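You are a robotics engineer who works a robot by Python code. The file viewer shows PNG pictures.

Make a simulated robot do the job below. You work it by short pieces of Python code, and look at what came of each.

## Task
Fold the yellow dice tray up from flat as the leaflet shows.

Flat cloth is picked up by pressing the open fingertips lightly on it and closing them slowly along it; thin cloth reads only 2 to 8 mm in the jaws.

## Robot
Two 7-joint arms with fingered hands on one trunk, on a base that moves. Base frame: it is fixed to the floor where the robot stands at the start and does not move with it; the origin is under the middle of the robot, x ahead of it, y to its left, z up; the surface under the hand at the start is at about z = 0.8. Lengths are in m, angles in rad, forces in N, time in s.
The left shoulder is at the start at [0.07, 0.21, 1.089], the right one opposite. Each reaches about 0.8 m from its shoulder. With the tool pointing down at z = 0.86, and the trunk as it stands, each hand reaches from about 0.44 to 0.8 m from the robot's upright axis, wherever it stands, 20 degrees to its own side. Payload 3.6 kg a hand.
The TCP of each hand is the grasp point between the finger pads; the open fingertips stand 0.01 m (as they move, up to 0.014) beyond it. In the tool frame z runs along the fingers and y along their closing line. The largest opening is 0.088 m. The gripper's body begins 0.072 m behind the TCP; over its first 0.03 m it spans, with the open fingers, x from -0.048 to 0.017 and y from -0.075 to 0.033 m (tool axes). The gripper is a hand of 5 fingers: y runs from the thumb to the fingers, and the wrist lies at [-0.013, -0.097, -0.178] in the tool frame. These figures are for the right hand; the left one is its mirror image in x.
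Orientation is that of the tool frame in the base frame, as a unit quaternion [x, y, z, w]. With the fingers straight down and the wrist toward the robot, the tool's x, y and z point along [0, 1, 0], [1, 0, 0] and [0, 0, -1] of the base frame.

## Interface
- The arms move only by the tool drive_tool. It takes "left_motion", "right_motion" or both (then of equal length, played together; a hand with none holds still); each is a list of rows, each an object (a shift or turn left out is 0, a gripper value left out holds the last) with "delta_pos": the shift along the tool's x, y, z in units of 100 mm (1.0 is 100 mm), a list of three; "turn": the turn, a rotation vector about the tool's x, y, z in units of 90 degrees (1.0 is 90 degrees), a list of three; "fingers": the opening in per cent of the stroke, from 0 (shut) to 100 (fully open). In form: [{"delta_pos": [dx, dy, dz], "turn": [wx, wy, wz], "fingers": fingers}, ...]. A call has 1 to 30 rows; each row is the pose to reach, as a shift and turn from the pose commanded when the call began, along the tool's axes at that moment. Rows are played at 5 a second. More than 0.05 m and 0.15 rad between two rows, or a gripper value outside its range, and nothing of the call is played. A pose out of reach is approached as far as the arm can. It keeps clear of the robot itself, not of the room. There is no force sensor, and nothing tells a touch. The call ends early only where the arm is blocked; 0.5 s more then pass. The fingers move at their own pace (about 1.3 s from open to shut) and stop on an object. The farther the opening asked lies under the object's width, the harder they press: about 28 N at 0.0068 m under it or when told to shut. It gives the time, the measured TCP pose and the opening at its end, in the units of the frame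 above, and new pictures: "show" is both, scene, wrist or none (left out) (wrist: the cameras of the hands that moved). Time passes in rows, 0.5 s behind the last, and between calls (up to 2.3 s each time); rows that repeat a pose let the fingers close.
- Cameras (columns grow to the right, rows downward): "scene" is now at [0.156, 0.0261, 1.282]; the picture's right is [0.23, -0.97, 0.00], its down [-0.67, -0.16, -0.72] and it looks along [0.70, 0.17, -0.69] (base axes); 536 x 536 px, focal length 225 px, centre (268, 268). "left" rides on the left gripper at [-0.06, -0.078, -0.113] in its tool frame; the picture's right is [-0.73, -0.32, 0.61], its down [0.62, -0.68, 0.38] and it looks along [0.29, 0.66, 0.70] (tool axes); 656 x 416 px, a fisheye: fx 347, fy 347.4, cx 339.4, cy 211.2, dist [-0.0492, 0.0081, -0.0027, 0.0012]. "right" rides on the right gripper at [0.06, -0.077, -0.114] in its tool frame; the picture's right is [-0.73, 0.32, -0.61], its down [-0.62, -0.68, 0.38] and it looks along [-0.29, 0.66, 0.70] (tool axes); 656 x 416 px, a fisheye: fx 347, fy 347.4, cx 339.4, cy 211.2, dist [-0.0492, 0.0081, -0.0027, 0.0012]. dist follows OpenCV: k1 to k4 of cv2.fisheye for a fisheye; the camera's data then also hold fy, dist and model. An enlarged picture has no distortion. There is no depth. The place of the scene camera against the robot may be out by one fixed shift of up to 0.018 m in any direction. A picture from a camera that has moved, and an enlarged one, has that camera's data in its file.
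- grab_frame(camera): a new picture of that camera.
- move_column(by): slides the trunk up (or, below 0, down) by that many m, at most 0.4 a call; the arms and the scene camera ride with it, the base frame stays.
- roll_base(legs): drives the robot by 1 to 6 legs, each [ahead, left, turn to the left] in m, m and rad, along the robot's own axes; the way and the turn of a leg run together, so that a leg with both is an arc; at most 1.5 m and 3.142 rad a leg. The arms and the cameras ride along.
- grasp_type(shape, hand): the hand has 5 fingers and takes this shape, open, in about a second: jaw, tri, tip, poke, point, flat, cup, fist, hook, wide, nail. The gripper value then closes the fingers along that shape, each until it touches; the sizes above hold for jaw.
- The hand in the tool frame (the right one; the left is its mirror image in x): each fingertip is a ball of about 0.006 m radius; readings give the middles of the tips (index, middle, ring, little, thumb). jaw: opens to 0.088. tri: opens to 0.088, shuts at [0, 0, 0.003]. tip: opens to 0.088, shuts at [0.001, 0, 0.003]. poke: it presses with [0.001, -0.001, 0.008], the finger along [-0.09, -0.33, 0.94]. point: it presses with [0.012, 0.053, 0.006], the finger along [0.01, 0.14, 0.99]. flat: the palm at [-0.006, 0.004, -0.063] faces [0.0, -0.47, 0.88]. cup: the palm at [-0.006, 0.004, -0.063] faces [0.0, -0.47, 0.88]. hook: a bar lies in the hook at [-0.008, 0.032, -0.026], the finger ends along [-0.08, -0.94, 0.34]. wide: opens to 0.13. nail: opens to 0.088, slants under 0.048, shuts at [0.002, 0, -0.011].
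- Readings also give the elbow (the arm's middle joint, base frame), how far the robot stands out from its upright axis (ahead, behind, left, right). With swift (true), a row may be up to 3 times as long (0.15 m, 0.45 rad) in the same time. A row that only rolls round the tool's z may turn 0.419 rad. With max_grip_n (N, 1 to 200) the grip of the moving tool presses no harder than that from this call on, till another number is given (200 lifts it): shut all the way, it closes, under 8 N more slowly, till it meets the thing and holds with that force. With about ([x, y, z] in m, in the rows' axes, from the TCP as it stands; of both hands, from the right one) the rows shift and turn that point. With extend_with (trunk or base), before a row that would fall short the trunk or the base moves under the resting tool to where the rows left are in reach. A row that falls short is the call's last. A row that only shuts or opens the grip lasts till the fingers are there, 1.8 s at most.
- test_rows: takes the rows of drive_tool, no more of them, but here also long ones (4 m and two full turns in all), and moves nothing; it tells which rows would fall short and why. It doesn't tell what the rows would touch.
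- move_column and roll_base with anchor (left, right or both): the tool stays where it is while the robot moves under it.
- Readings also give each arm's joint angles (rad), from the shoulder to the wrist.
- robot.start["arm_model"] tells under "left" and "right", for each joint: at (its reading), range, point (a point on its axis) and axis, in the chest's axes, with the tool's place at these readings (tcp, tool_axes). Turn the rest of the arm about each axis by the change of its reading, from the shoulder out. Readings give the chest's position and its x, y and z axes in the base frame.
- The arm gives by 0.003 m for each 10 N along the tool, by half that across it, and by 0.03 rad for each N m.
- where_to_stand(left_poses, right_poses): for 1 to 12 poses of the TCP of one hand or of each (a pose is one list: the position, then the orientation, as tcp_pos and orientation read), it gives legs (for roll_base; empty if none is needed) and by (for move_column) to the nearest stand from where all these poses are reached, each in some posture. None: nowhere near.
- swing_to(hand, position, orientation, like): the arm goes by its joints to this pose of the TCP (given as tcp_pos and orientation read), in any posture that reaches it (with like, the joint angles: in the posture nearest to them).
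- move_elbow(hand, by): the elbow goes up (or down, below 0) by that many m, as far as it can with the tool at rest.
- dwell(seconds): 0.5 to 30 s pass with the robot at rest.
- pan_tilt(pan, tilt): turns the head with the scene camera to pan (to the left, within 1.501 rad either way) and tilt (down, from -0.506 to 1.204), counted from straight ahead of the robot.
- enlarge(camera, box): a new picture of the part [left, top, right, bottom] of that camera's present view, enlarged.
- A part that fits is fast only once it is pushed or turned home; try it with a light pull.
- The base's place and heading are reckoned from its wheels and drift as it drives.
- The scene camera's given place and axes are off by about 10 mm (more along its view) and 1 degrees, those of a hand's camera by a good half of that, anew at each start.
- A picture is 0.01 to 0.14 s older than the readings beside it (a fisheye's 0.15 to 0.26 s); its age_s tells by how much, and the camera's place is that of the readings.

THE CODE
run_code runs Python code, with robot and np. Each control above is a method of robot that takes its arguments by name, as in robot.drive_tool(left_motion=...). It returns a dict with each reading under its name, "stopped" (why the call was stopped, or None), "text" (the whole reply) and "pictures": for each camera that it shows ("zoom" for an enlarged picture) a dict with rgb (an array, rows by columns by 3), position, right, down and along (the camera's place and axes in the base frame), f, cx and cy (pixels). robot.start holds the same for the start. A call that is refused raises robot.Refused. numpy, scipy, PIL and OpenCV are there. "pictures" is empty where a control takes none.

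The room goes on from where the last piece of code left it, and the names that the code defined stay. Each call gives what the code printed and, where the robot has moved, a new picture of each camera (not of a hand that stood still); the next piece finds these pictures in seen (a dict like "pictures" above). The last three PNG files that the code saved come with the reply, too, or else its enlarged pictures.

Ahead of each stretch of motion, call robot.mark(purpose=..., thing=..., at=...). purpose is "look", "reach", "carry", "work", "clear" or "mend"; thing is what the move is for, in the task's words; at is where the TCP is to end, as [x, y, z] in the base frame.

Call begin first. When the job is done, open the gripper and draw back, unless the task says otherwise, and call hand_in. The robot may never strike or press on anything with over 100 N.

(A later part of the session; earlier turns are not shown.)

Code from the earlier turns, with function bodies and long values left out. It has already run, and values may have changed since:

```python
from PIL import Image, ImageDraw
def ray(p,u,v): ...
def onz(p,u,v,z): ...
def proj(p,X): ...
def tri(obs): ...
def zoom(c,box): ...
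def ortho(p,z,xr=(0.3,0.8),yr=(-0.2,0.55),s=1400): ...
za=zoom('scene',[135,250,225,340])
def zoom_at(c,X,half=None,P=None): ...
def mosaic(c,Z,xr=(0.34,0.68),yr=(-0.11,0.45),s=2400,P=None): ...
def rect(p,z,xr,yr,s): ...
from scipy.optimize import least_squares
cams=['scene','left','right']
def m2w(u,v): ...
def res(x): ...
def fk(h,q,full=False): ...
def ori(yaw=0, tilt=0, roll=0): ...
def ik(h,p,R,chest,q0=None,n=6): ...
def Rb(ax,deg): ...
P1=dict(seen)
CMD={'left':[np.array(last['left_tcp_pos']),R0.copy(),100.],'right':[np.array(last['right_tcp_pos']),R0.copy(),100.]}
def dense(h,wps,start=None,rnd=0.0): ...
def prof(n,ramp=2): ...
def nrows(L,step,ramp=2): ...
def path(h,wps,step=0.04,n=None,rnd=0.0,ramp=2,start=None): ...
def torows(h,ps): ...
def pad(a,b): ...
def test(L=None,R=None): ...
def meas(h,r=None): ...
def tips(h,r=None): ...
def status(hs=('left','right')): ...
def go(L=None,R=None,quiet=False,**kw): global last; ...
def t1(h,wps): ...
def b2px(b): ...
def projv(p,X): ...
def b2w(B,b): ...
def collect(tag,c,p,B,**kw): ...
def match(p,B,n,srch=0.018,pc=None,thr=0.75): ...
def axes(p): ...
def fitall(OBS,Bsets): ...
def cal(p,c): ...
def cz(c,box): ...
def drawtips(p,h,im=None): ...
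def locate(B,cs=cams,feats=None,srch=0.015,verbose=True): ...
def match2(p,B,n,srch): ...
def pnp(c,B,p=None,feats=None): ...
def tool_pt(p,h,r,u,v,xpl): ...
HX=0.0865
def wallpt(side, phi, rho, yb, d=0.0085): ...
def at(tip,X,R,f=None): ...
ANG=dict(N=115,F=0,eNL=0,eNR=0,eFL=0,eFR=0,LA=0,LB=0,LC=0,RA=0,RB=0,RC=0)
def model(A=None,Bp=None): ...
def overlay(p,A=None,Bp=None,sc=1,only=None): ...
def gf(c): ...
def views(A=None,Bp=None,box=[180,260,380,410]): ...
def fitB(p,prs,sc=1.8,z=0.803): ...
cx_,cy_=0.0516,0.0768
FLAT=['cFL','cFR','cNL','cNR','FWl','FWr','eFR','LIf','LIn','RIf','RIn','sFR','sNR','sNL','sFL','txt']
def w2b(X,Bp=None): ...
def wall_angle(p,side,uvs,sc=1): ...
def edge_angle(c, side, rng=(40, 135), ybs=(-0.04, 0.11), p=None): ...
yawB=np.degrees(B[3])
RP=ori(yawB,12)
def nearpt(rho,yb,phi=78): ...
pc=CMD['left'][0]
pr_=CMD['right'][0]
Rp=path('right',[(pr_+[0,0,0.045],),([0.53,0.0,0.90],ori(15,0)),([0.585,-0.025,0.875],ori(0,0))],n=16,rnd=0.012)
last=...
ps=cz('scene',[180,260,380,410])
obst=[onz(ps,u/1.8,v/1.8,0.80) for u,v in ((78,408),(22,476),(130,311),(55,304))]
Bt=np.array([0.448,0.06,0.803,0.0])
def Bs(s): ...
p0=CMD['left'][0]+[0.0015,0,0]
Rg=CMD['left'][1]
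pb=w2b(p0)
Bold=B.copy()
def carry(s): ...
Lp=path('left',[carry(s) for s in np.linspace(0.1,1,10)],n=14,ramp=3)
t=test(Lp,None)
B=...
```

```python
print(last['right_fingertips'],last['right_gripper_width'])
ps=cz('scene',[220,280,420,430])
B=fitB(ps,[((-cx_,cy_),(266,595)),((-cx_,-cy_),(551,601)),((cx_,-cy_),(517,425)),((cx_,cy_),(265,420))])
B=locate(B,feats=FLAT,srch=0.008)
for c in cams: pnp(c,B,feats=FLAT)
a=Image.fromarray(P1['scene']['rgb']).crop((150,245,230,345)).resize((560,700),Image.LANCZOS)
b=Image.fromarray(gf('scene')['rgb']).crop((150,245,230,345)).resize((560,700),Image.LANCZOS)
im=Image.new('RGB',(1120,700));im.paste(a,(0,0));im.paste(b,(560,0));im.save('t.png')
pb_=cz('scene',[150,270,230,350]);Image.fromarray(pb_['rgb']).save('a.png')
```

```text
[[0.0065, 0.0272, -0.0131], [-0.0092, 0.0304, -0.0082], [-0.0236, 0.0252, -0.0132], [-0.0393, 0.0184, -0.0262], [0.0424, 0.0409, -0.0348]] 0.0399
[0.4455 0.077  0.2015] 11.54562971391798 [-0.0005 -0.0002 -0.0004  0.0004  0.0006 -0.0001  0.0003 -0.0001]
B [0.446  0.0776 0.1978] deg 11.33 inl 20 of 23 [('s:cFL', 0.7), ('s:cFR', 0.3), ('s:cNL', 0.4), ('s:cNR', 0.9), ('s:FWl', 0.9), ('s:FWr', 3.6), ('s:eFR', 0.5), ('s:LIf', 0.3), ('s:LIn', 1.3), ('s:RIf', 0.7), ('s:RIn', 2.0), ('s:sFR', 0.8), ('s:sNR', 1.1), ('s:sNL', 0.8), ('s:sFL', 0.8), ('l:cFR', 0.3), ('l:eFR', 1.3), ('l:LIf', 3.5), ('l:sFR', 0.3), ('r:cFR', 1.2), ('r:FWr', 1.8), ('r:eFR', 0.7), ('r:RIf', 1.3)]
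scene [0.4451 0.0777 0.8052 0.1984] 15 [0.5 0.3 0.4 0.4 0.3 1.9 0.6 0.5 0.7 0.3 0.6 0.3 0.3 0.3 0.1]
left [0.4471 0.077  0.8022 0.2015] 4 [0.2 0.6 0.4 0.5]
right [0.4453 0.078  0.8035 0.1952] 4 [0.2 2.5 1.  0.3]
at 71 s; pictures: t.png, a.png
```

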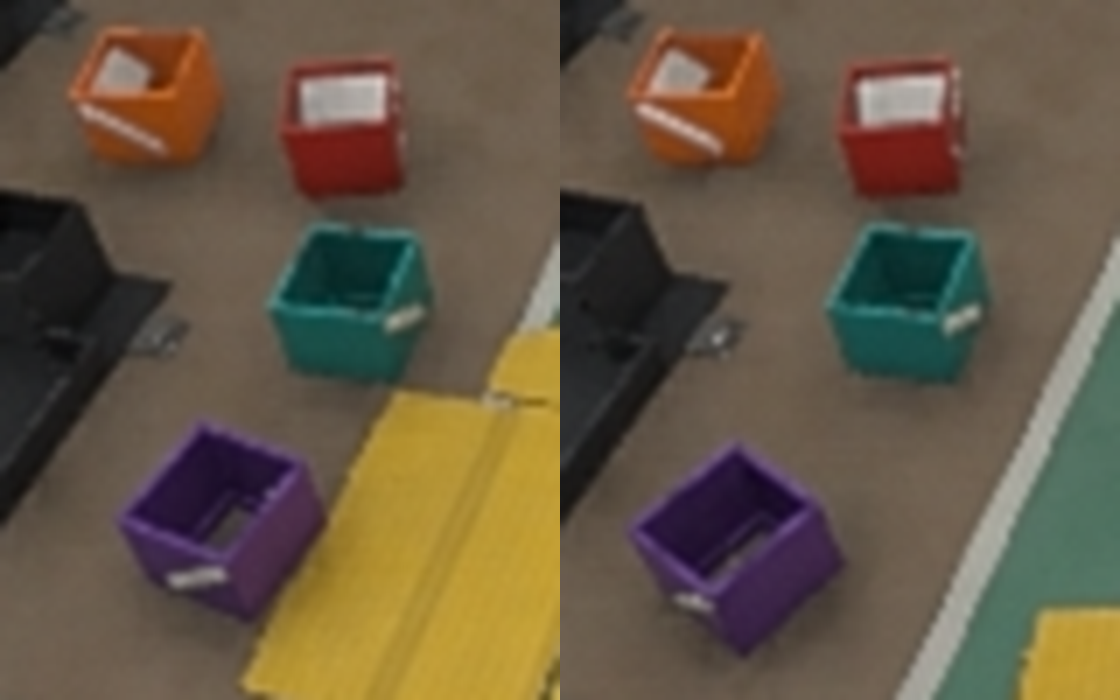

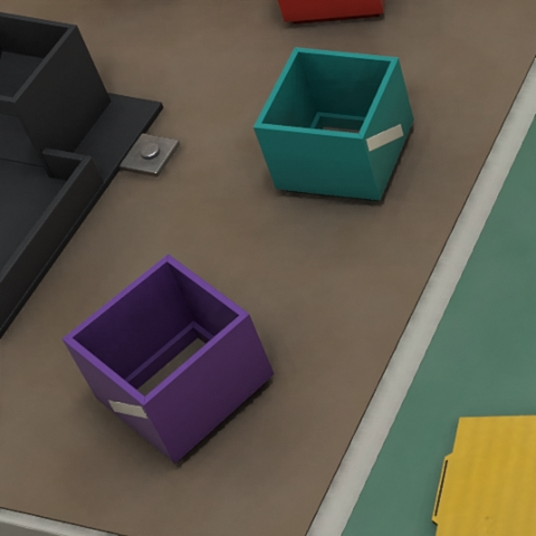

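```python
za_=cal(za,'scene')
def quad(p,uv,z): 
    Q=np.array([onz(p,u,v,z)[:2] for u,v in uv]);return Q
old=quad(za_,[(162,202),(76,288)],0.802);new=quad(pb_,[(273,374),(177,461)],0.802)
print(old,new)
def cen(Q):
    d=Q[0]-Q[1];return Q.mean(0)+np.array([-d[1],d[0]])/2,np.degrees(np.arctan2(d[1],d[0]))
print(cen(old),cen(new),np.linalg.norm(cen(old)[0]-cen(new)[0]))
p1s=cal(P1['scene'],'scene');pn=gf('scene')
for p,off,uv in ((p1s,0,[(203,425),(303,460),(218,560),(122,520)]),(pn,560,[(738,446),(812,500),(722,592),(632,530)])):
    Q=quad(p,[(150+(u-off)/7,245+v/7) for u,v in uv],0.85);d=(Q[0]-Q[3])+(Q[1]-Q[2]);print(Q.mean(0),np.degrees(np.arctan2(d[1],d[0])))
ANG['N']=78;views(box=[200,280,420,430])
```

```text
[[0.5021 0.4228]
 [0.4477 0.4315]] [[0.4767 0.4297]
 [0.4267 0.451 ]]
(array([0.4793, 0.4543]), np.float64(-9.08977789591306)) (array([0.4623, 0.4654]), np.float64(-23.01184357106774)) 0.020200064105655245
[0.4785 0.4538] -10.809674125913476
[0.4629 0.4649] -20.324828284539752
at 71 s; pictures: vs.png, vl.png, vr.png
```

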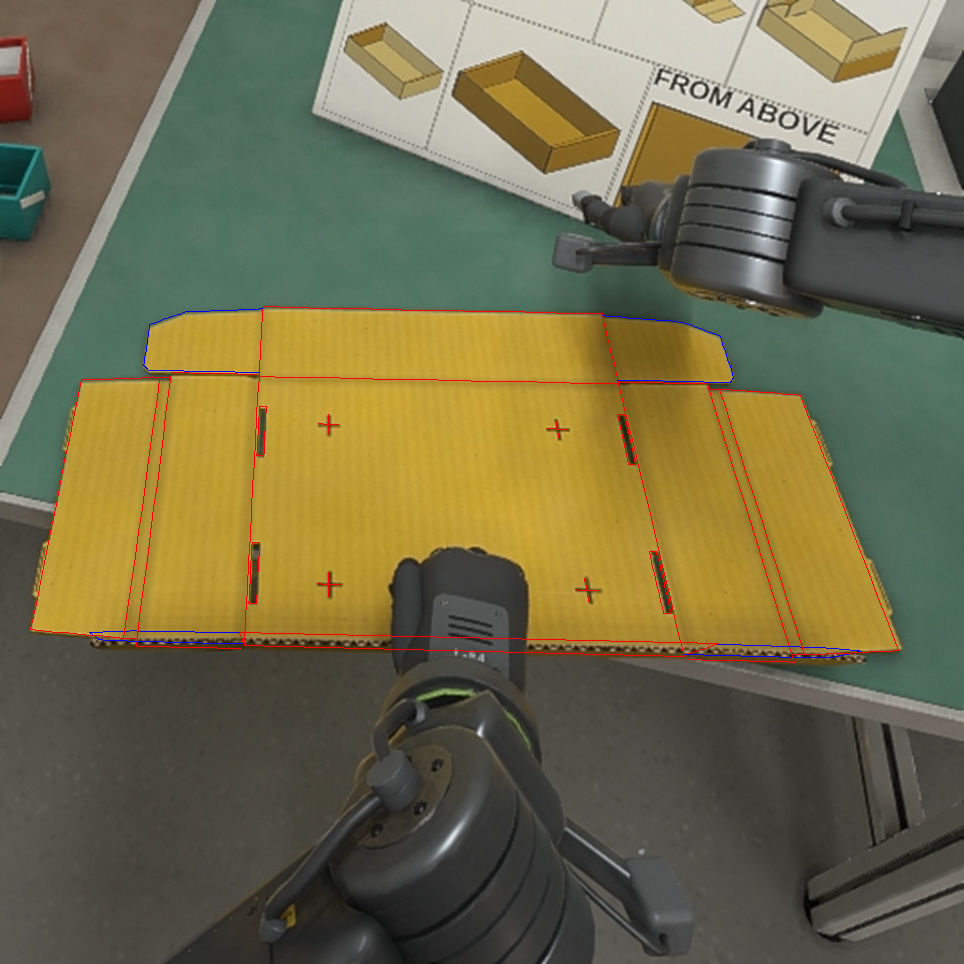

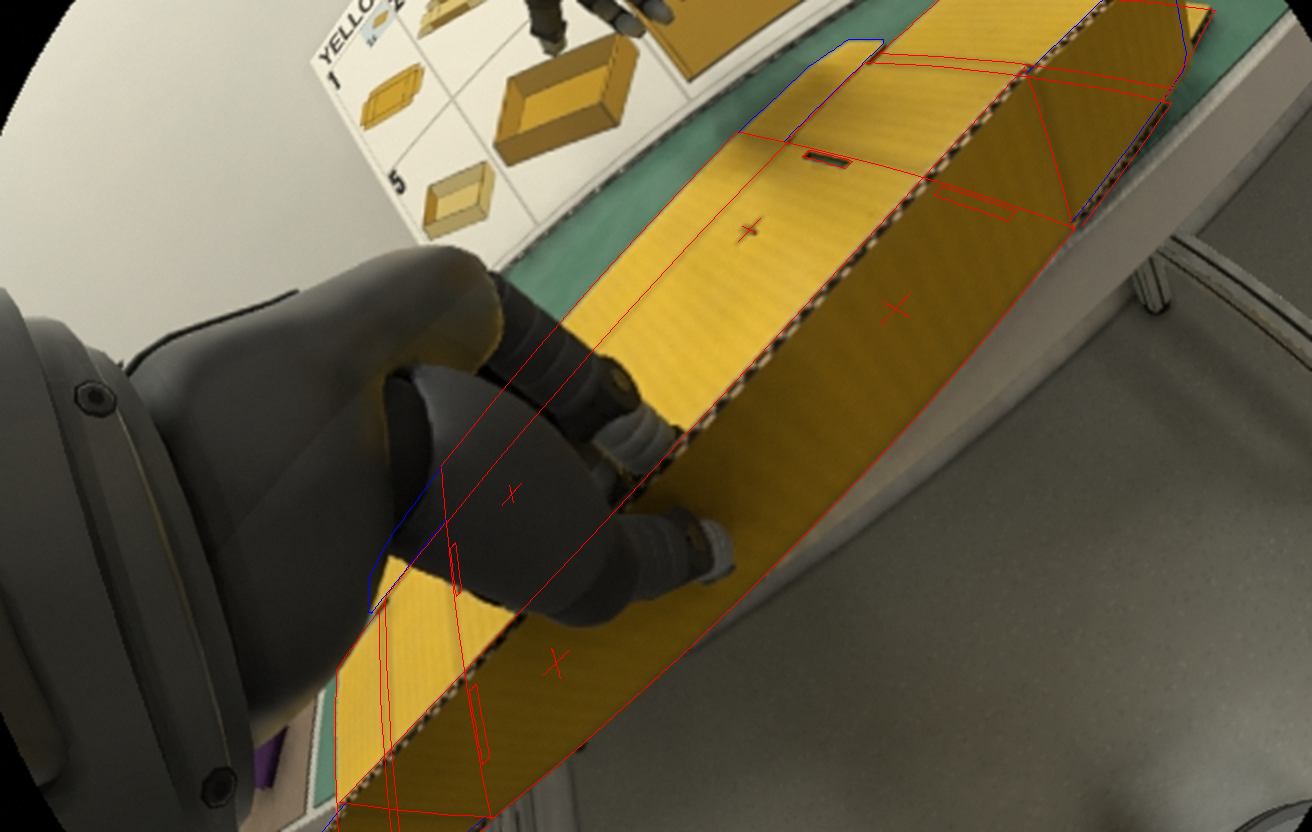

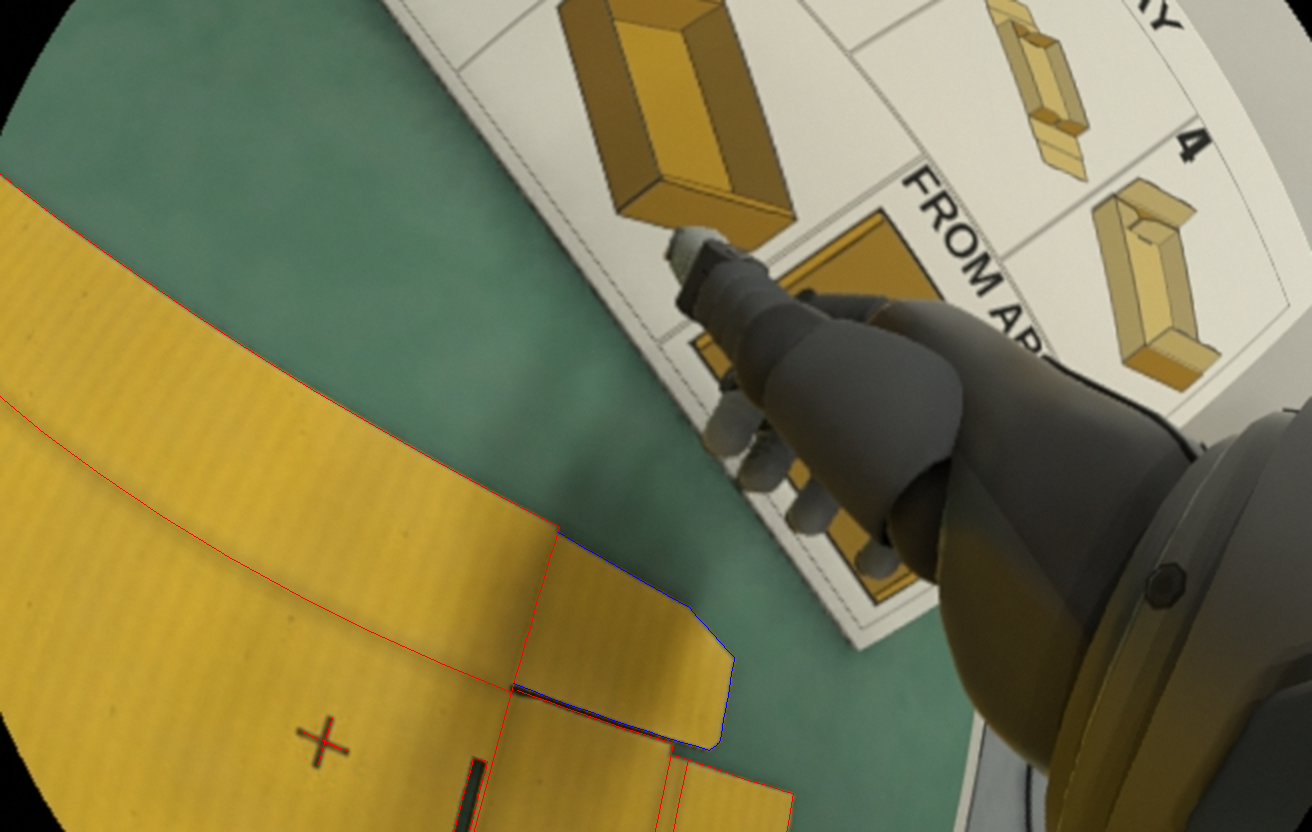

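```python
robot.mark(purpose='work',thing='blank squared and tipped so the far long wall can be hooked',at=[0.351,0.06,0.833])
p0,Rg,_=CMD['left'];pb=w2b(p0);Bold=B.copy()
def carry(s):
    b=Bold+(Bt-Bold)*s;return (b2w(b,pb),Rb('z',np.degrees(b[3]-Bold[3]))@Rg,0)
pe,Re,_=carry(1.0);piv=np.array([0.387,0.06,0.800])
def tipd(a): Ry=Rb('y',-a);return (piv+Ry@(pe-piv)+[0,0,-0.002*a/8],Rb('y',-a*1.35)@Re,0)
Lp=path('left',[carry(s) for s in (0.25,0.5,0.75,1)]+[tipd(a) for a in (2,4,6,8)],n=14,ramp=2)
Rp=path('right',[([0.592,-0.012,0.84],None,100),([0.588,-0.01,0.8035],None,100)],n=14,rnd=0.005)
t=test(Lp,Rp)
if 'short' not in t['text']:
    go(Lp,Rp)
    B=Bt.copy();views(box=[220,280,420,430])
```

```text
every row is in reach
left fingertips at the last pose, as now bent (base frame): [[0.354, 0.054, 0.83], [0.355, 0.07, 0.831], [0.354, 0.084, 0.833], [0.352, 0.097, 0.843], [0.344, 0.06, 0.828]]
right fingertips at the last pose, as now bent (base frame): [[0.616, -0.005, 0.818], [0.619, -0.021, 0.813], [0.614, -0.036, 0.818], [0.606, -0.051, 0.831], [0.629, 0.03, 0.84]]
left pos [0.3491 0.0611 0.8321] err mm [-0.2  0.2  1.5] rot deg [-0.3  0.3  0.1] w 0.0002 q [-0.222, 0.251, -0.908, 2.075, -0.794, -1.009, 0.885]
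   tips tool [-0.0038, 0.0043, 0.0043] [0.0103, 0.0023, 0.0029] [0.0005, -0.0057, 0.002] world idx [0.3539 0.0564 0.8296] th [0.3448 0.0626 0.8281]
right pos [ 0.5884 -0.0126  0.8043] err mm [ 0.4 -2.6  0.8] rot deg [-0.1  0.2 -0.2] w 0.0399 q [1.236, 0.38, -1.92, 1.335, 0.583, -0.869, 1.524]
   tips tool [0.0065, 0.0272, -0.0131] [-0.0092, 0.0304, -0.0082] [0.0424, 0.0409, -0.0348] world idx [ 0.6157 -0.0062  0.8173] th [0.6296 0.0297 0.8389]
at 74 s; pictures: scene, right, left, vs.png, vl.png, vr.png
```

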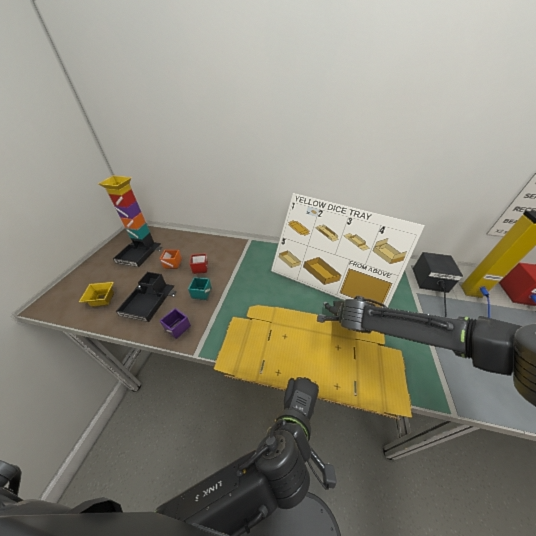

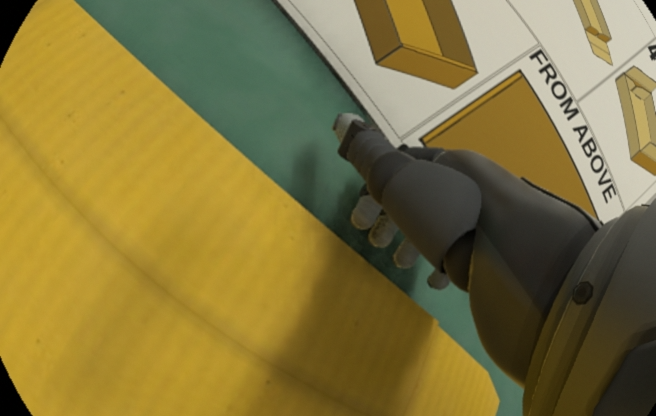

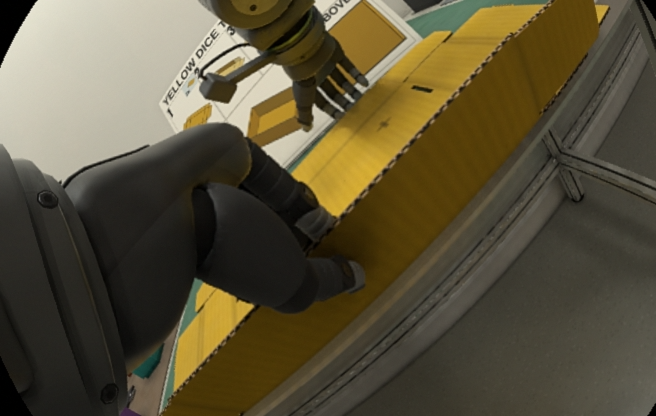

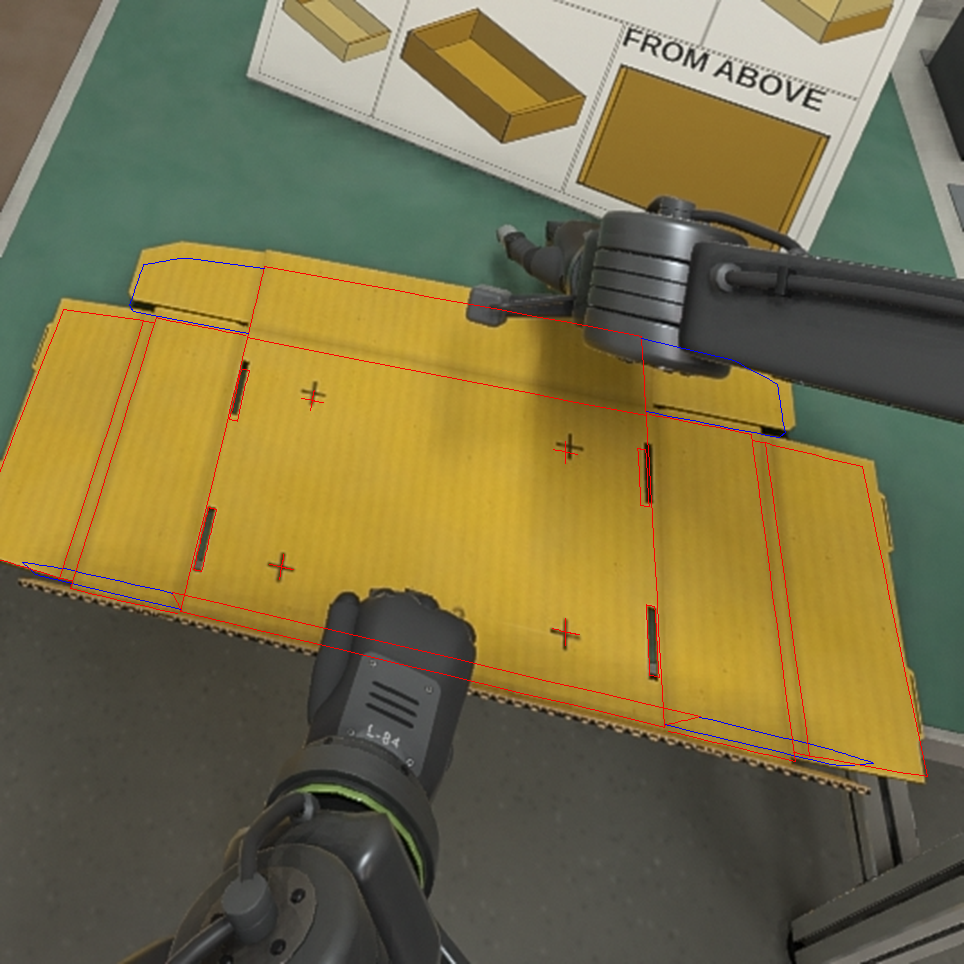

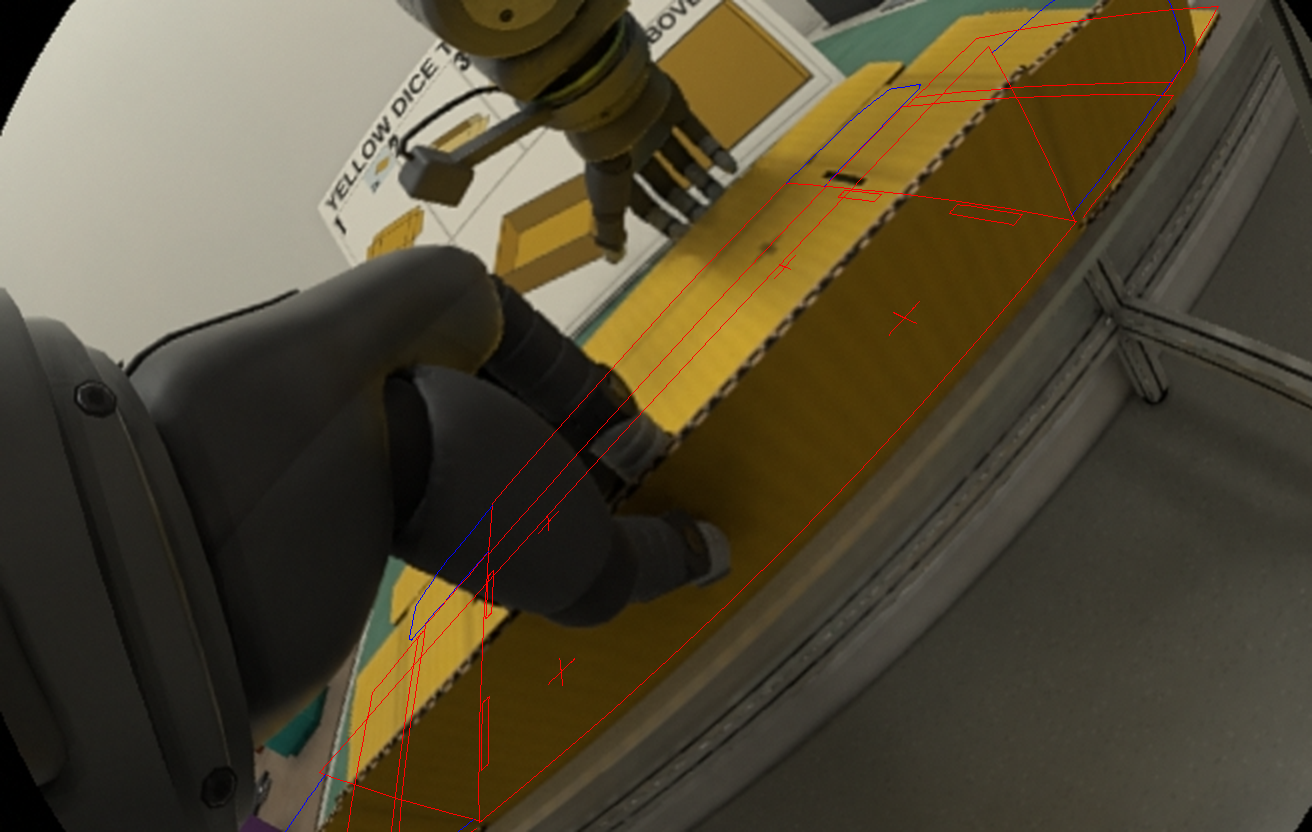

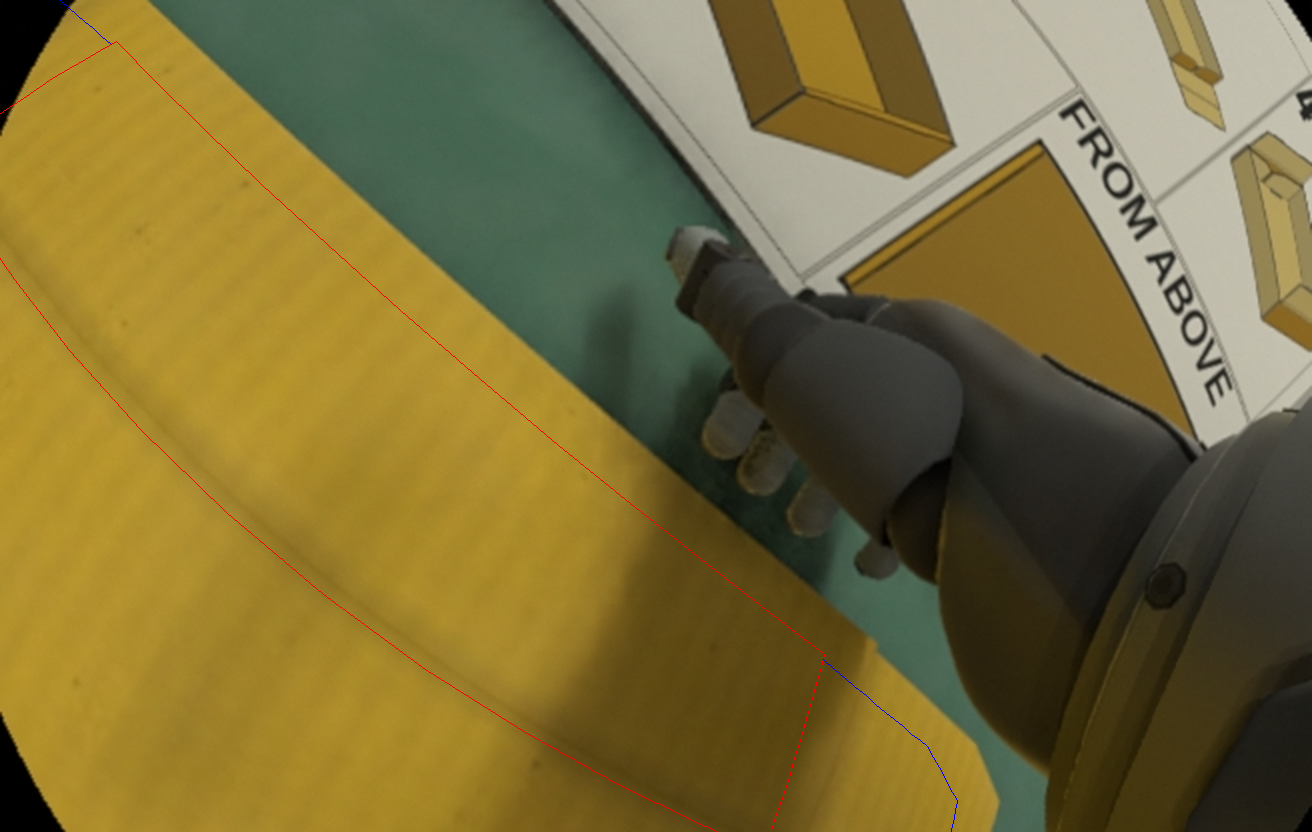

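```python
pr=gf('right');pl=gf('left');ps=cz('scene',[220,280,420,430])
def fit_tip(x):
    Bx=np.array([x[0],x[1],0.803,x[2]]);Ry=Rb('y',-x[3])
    def W(b): return piv+Ry@(b2w(Bx,np.array(b,float))-piv)
    r=[]
    for p,sc,b,uv in ((ps,1.8,(-cx_,cy_),(281,567)),(ps,1.8,(-cx_,-cy_),(565,633)),(ps,1.8,(cx_,-cy_),(570,446)),(ps,1.8,(cx_,cy_),(314,393)),(ps,1.8,(0.1443,0.1253),(265,250)),(pr,2,(0.1443,-0.1253),(874,640)),(pl,2,(cx_,-cy_),(768,248))):
        r+=list(proj(p,W(b))-(np.array(uv)+.5)/sc+.5)
    fit_tip.W=W;return np.array(r)
s=least_squares(fit_tip,[0.448,0.06,0,5]);print(s.x,s.fun.round(1));print('edge',fit_tip.W((0.1443,-0.08)))
HK=np.array(last['right_fingertips'])
for yaw,roll in ((0,0),(10,15),(10,-15)):
    print(yaw,roll,(HK@ori(yaw,0,roll).T).round(4).tolist())
```

```text
[0.4484 0.0601 0.0036 4.995 ] [ 0.4 -0.1  0.7 -1.4 -0.7 -1.1 -0.8  0.1 -0.4  0.9  1.   1.   0.6  1.8]
edge [ 0.592  -0.0194  0.8209]
0 0 [[0.0272, 0.0065, 0.0131], [0.0304, -0.0092, 0.0082], [0.0252, -0.0236, 0.0132], [0.0184, -0.0393, 0.0262], [0.0409, 0.0424, 0.0348]]
10 15 [[0.0263, 0.0076, 0.0143], [0.0318, -0.0056, 0.0055], [0.0294, -0.0214, 0.0066], [0.0259, -0.0409, 0.0151], [0.0347, 0.0386, 0.0446]]
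10 -15 [[0.0251, 0.0142, 0.011], [0.0311, -0.0014, 0.0103], [0.0282, -0.0147, 0.0189], [0.0235, -0.0275, 0.0355], [0.0316, 0.0563, 0.0226]]
at 74 s; pictures: 238_zoom.png
```

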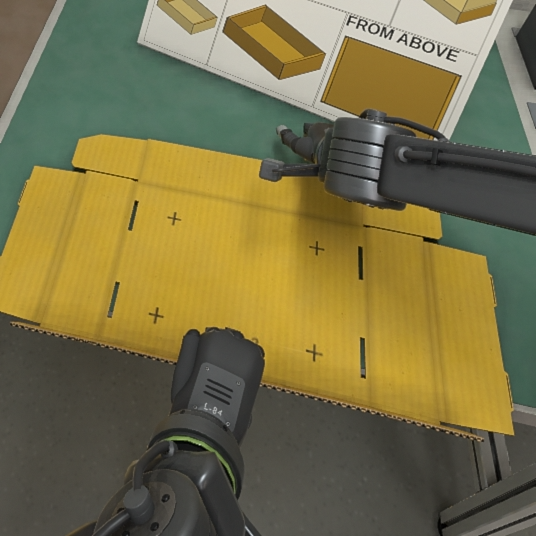

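```python
for h in ('right',): CMD[h][0]=CMD[h][0]+[0.0,-0.002,0.0005]
RH=ori(10,0,15)
Lp=path('left',[tipd(a) for a in (10,12,14)],n=5,ramp=1)
Rp=path('right',[([0.584,-0.008,0.8035],RH),([0.551,-0.008,0.8035],RH)],n=11,rnd=0.003)
print([r[0][0].round(3) for r in Rp])
t=test(*pad(Lp,Rp))
if 'short' not in t['text']:
    robot.mark(purpose='reach',thing='far long wall, hooked from under its edge',at=[0.551,-0.008,0.8035])
    go(Lp,Rp);print(tips('right'))
    z1=zoom('right',[290,130,490,330]);z2=zoom('left',[270,30,430,170])
```

```text
[np.float64(0.588), np.float64(0.587), np.float64(0.587), np.float64(0.586), np.float64(0.586), np.float64(0.585), np.float64(0.584), np.float64(0.581), np.float64(0.566), np.float64(0.556), np.float64(0.551)]
every row is in reach
left fingertips at the last pose, as now bent (base frame): [[0.351, 0.056, 0.825], [0.352, 0.07, 0.826], [0.351, 0.084, 0.828], [0.347, 0.097, 0.838], [0.343, 0.062, 0.822]]
right fingertips at the last pose, as now bent (base frame): [[0.578, 0.0, 0.819], [0.583, -0.013, 0.81], [0.581, -0.03, 0.811], [0.576, -0.048, 0.82], [0.586, 0.03, 0.849]]
left pos [0.3461 0.0595 0.8281] err mm [ 0.  -1.4  3.2] rot deg [ 0.2  0.  -0.1] w 0.0002 q [-0.271, 0.262, -0.925, 2.009, -1.056, -0.89, 1.056]
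   tips tool [-0.0053, 0.0043, 0.0032] [0.0103, 0.0023, 0.0029] [-0.0004, -0.006, 0.0029] world idx [0.3503 0.0533 0.8272] th [0.3425 0.0602 0.8225]
right pos [ 0.5511 -0.007   0.8057] err mm [0.1 1.  2.2] rot deg [ 0.3 -0.1 -0.1] w 0.0399 q [1.178, 0.578, -1.868, 1.494, 0.543, -0.548, 1.48]
   tips tool [0.0065, 0.0272, -0.0131] [-0.0092, 0.0304, -0.0082] [0.0424, 0.0409, -0.0348] world idx [0.5774 0.0005 0.8201] th [0.5859 0.0313 0.8505]
[[ 0.5774  0.0005  0.8201]
 [ 0.5829 -0.0126  0.8112]
 [ 0.5804 -0.0285  0.8123]
 [ 0.5772 -0.0468  0.8211]
 [ 0.5859  0.0313  0.8505]]
at 77 s; pictures: scene, right, left, 241_zoom.png, 242_zoom.png
```

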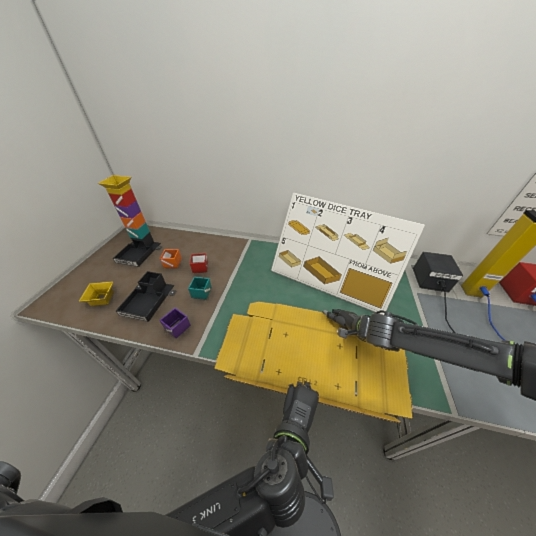

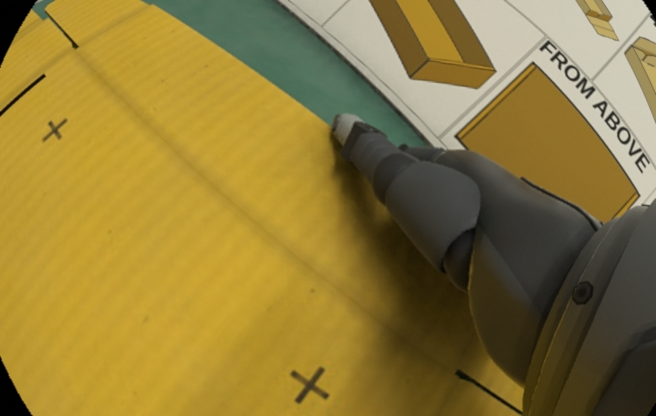

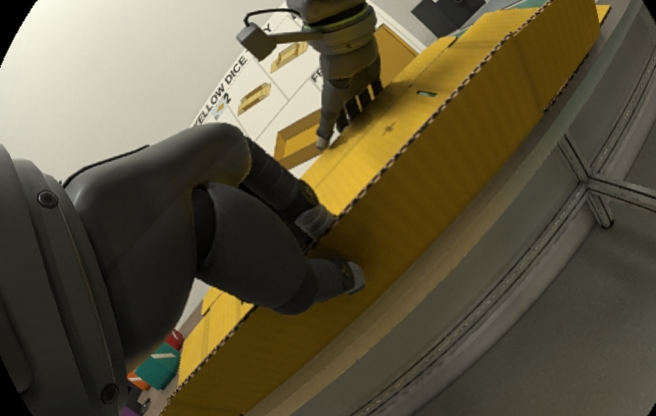

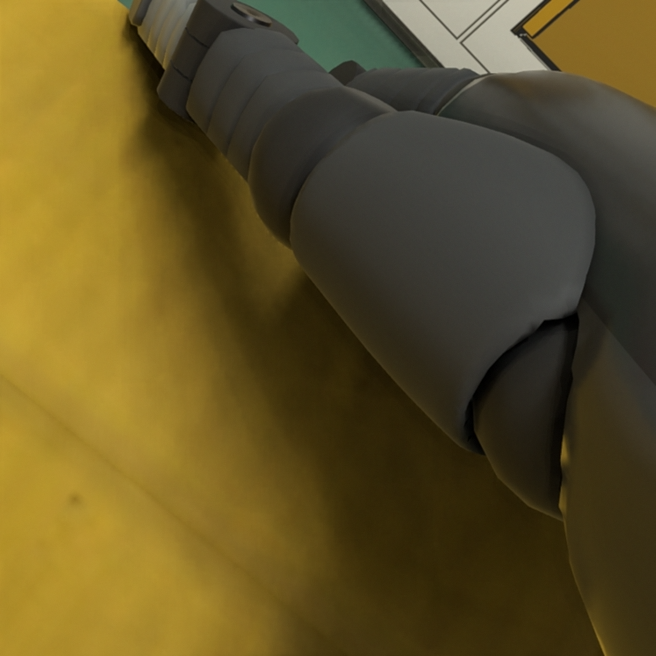

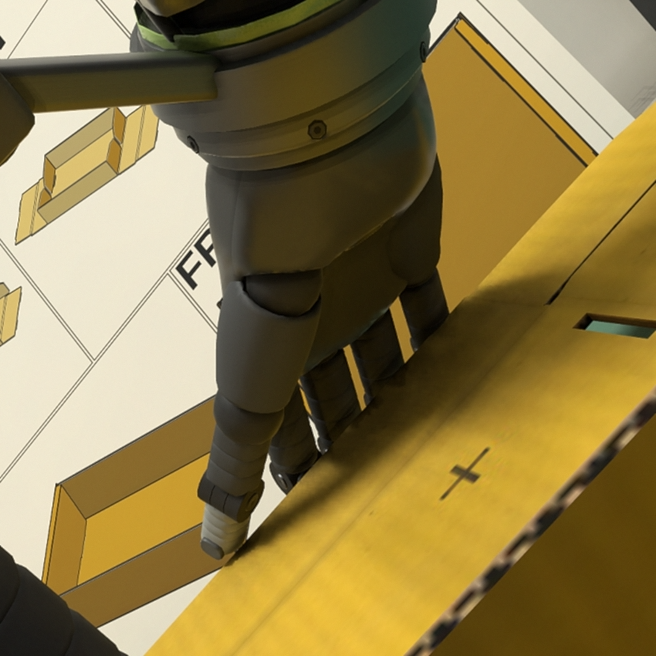

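```python
p8,R8,_=tipd(8.5)
La=path('left',[tipd(11),tipd(8.5)],n=3,ramp=1)
La+= [[p8,R8,20],[p8,R8,40]]
pH=b2w(B,[-0.0135,0.058,0])
Lb=path('left',[(p8-R8[:,2]*0.045,R8,50),([0.365,0.07,0.89],ori(-30,12),60),([0.42,0.11,0.875],ori(-75,2),95),([pH[0],pH[1],0.845],ori(-90),100),([pH[0],pH[1],0.826],ori(-90),100)],n=20,rnd=0.008,start=La[-1])
Lc=path('left',[([pH[0],pH[1],0.802],)],n=6,ramp=2,start=Lb[-1])
t=test(La+Lb+Lc[-1:],None)
if 'short' not in t['text']:
    robot.mark(purpose='reach',thing='floor of the tray, to hold it down',at=[float(pH[0]),float(pH[1]),0.811])
    go(La+Lb,None)
    views(box=[220,280,420,430])
```

```text
every row is in reach
left fingertips at the last pose, as now bent (base frame): [[0.43, 0.114, 0.801], [0.445, 0.116, 0.801], [0.458, 0.118, 0.803], [0.471, 0.119, 0.814], [0.435, 0.125, 0.802]]
left pos [0.4368 0.1182 0.8274] err mm [2.3 0.2 1.4] rot deg [-0.1  0.1 -0.1] w 0.0872 q [0.585, 0.546, -0.958, 1.662, 1.237, -1.129, -0.834]
   tips tool [-0.0047, 0.0461, 0.0023] [0.0085, 0.0489, 0.003] [0.0002, -0.051, 0.0019] world idx [0.432  0.0721 0.8252] th [0.4371 0.1692 0.8254]
at 84 s; pictures: scene, left, vs.png, vl.png, vr.png
```

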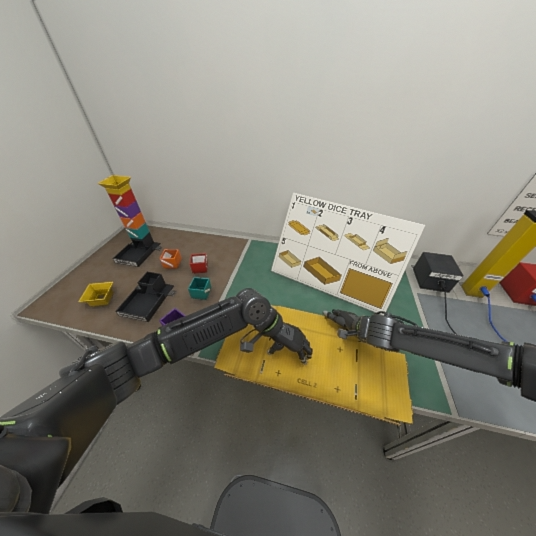

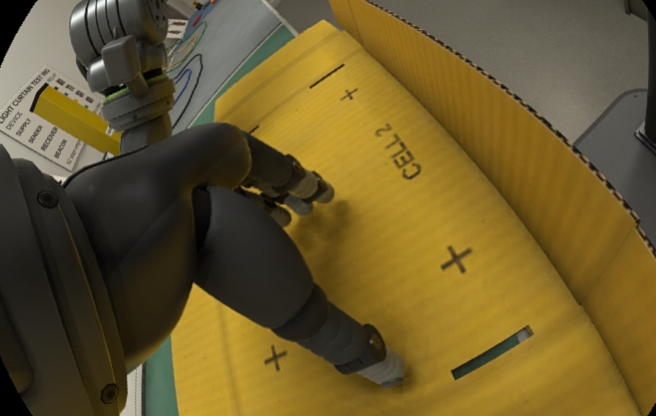

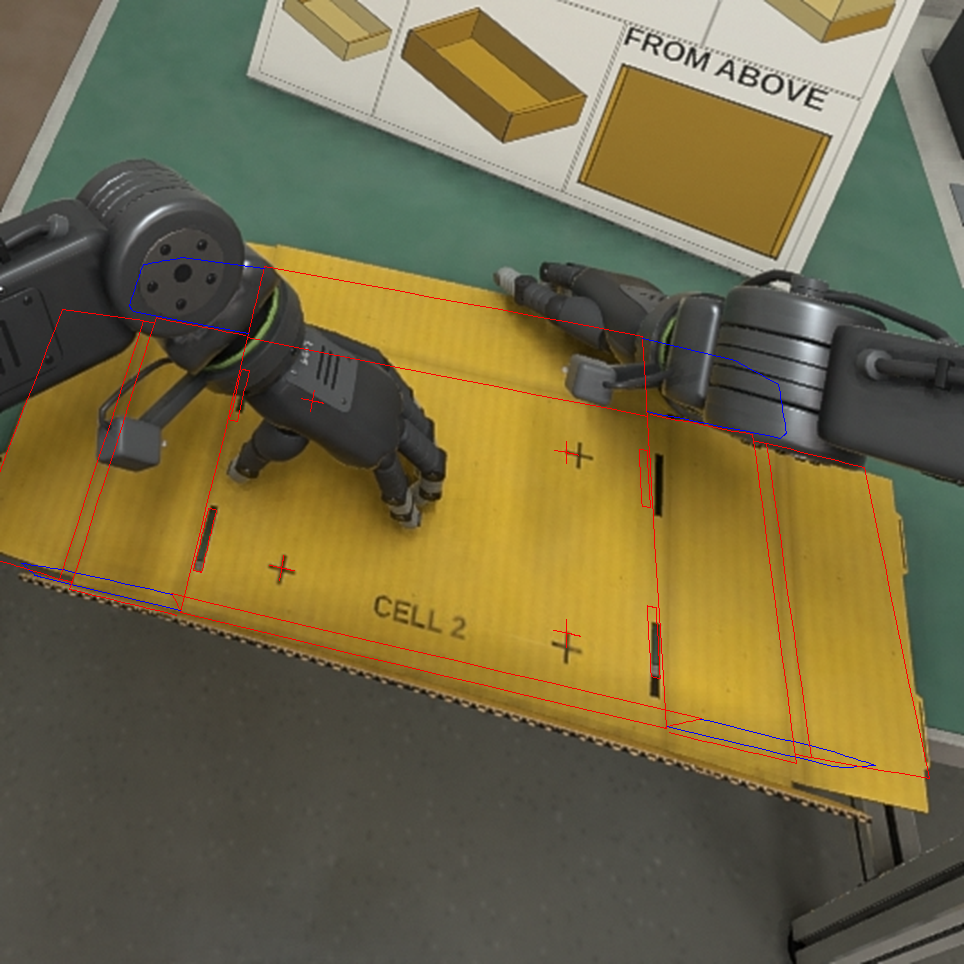

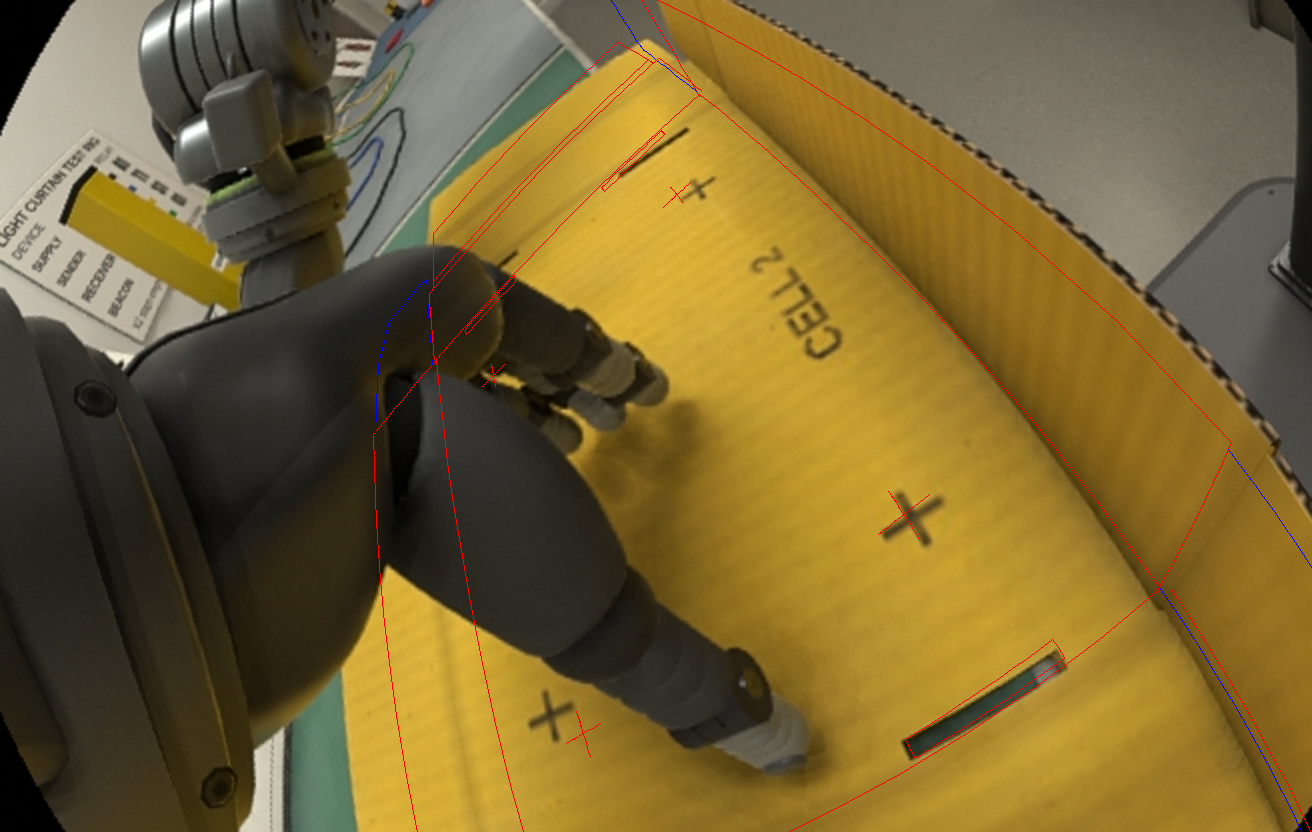

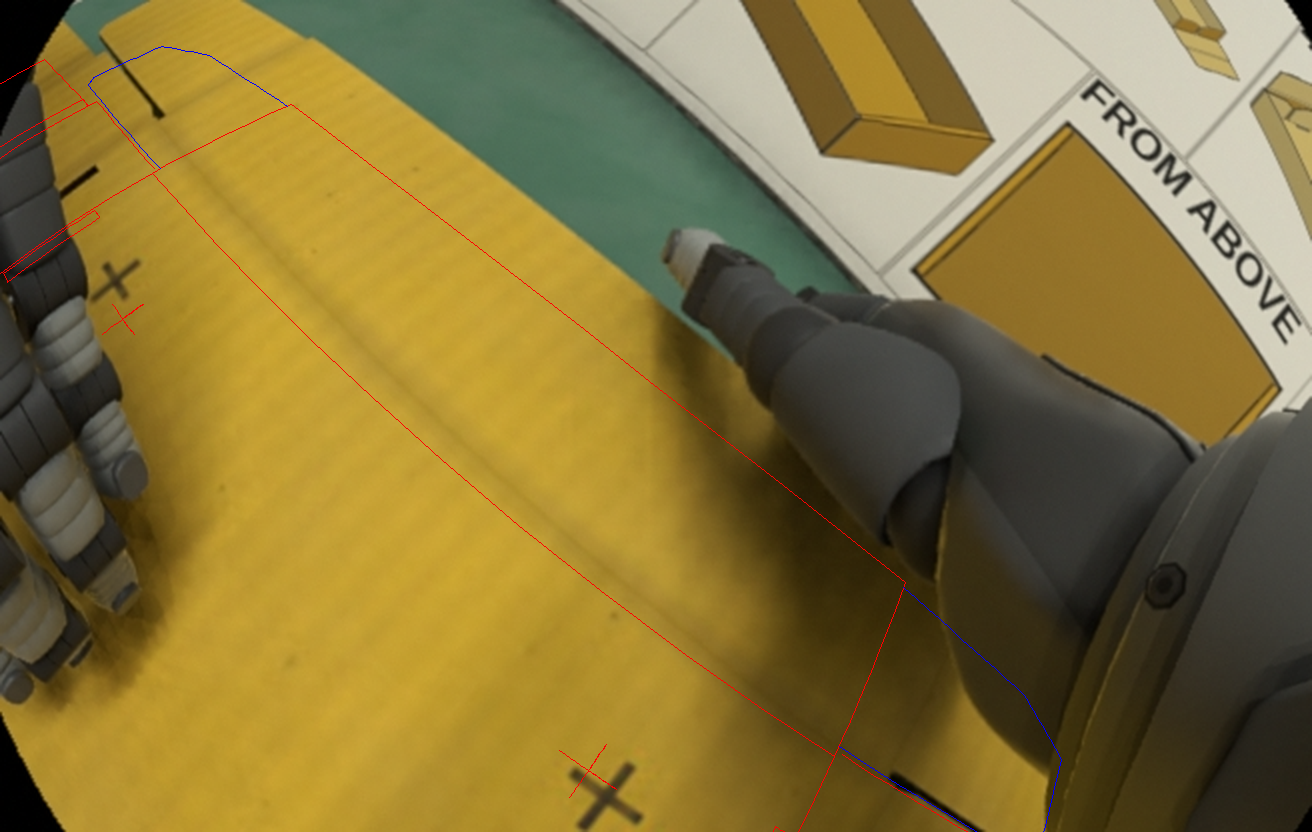

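```python
pr=gf('right');pl=gf('left');ps=cz('scene',[220,280,420,430])
def fit_tip(x):
    Bx=np.array([x[0],x[1],0.803,x[2]]);Ry=Rb('y',-x[3])
    def W(b): return piv+Ry@(b2w(Bx,np.array(b,float))-piv)
    r=[]
    for p,sc,b,uv in ((ps,1.8,(-cx_,cy_),(282,570)),(ps,1.8,(-cx_,-cy_),(566,647)),(ps,1.8,(cx_,-cy_),(579,455)),(pr,2,(cx_,-cy_),(606,796)),(pr,2,(cx_,cy_),(116,280)),(pl,2,(cx_,cy_),(551,716)),(pl,2,(-cx_,cy_),(912,518)),(pl,2,(-cx_,-cy_),(697,188))):
        r+=list(proj(p,W(b))-(np.array(uv)+.5)/sc+.5)
    fit_tip.W=W;return np.array(r)
s=least_squares(fit_tip,[0.448,0.06,0,5]);print(s.x,s.fun.round(1));print('edge',fit_tip.W((0.1443,-0.06)),fit_tip.W((0.1443,-0.105)))
B=np.array([s.x[0],s.x[1],0.803,s.x[2]])
def hookpose(phi,rho,R,yb,d=0.0075):
    f=np.radians(phi);Rw=Rb('z',-np.degrees(B[3]));T=HK[:4]@(Rw@R).T
    u=np.array([np.cos(f),0,np.sin(f)]);n=np.array([np.sin(f),0,-np.cos(f)])
    dn=T@n;k=dn<dn.min()+0.003
    o=np.array([HX,yb,-0.0015])+n*(d-dn.min())+u*(rho-(T[k]@u).mean())
    return (b2w(B,o),R,100),(T+o-[HX,0,-0.0015])@np.array([u,n]).T
yB=np.degrees(B[3])
def RHf(ph): return Rb('z',yB)@Rb('y',-22*np.clip((ph-60)/75,0,1))@ori(10,0,15)
for ph in (30,45,60,90,120,143):
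    a,b=hookpose(ph,0.045,RHf(ph),-0.066);print(ph,a[0],b.round(4).tolist())
print(CMD['right'][0])
```

```text
[ 0.4452  0.0595 -0.0355  7.5709] [-1.5 -1.4 -1.  -1.7 -1.8 -1.2 -2.5  2.1 -2.6  3.5 -3.4  1.5 -2.5 -0.9 -4.  -1.6]
edge [ 0.5852 -0.0056  0.8294] [ 0.5836 -0.0505  0.8292]
30 [ 0.5462 -0.0101  0.8024] [[0.045, 0.0084], [0.0454, 0.0188], [0.0438, 0.0166], [0.045, 0.0075]]
45 [ 0.5406 -0.0099  0.813 ] [[0.0449, 0.0083], [0.0426, 0.0185], [0.0416, 0.016], [0.0451, 0.0075]]
60 [ 0.5325 -0.0096  0.8218] [[0.0448, 0.0082], [0.0399, 0.0175], [0.0396, 0.0148], [0.0452, 0.0075]]
90 [ 0.5136 -0.0089  0.8279] [[0.0446, 0.008], [0.0368, 0.0149], [0.0375, 0.0122], [0.0454, 0.0075]]
120 [ 0.4916 -0.0082  0.8248] [[0.0474, 0.0077], [0.0377, 0.0113], [0.0393, 0.0091], [0.0483, 0.0075]]
143 [ 0.4762 -0.0076  0.8151] [[0.0494, 0.0088], [0.039, 0.0091], [0.0412, 0.0075], [0.0503, 0.0089]]
[ 0.551  -0.008   0.8035]
at 84 s; pictures: 252_zoom.png
```

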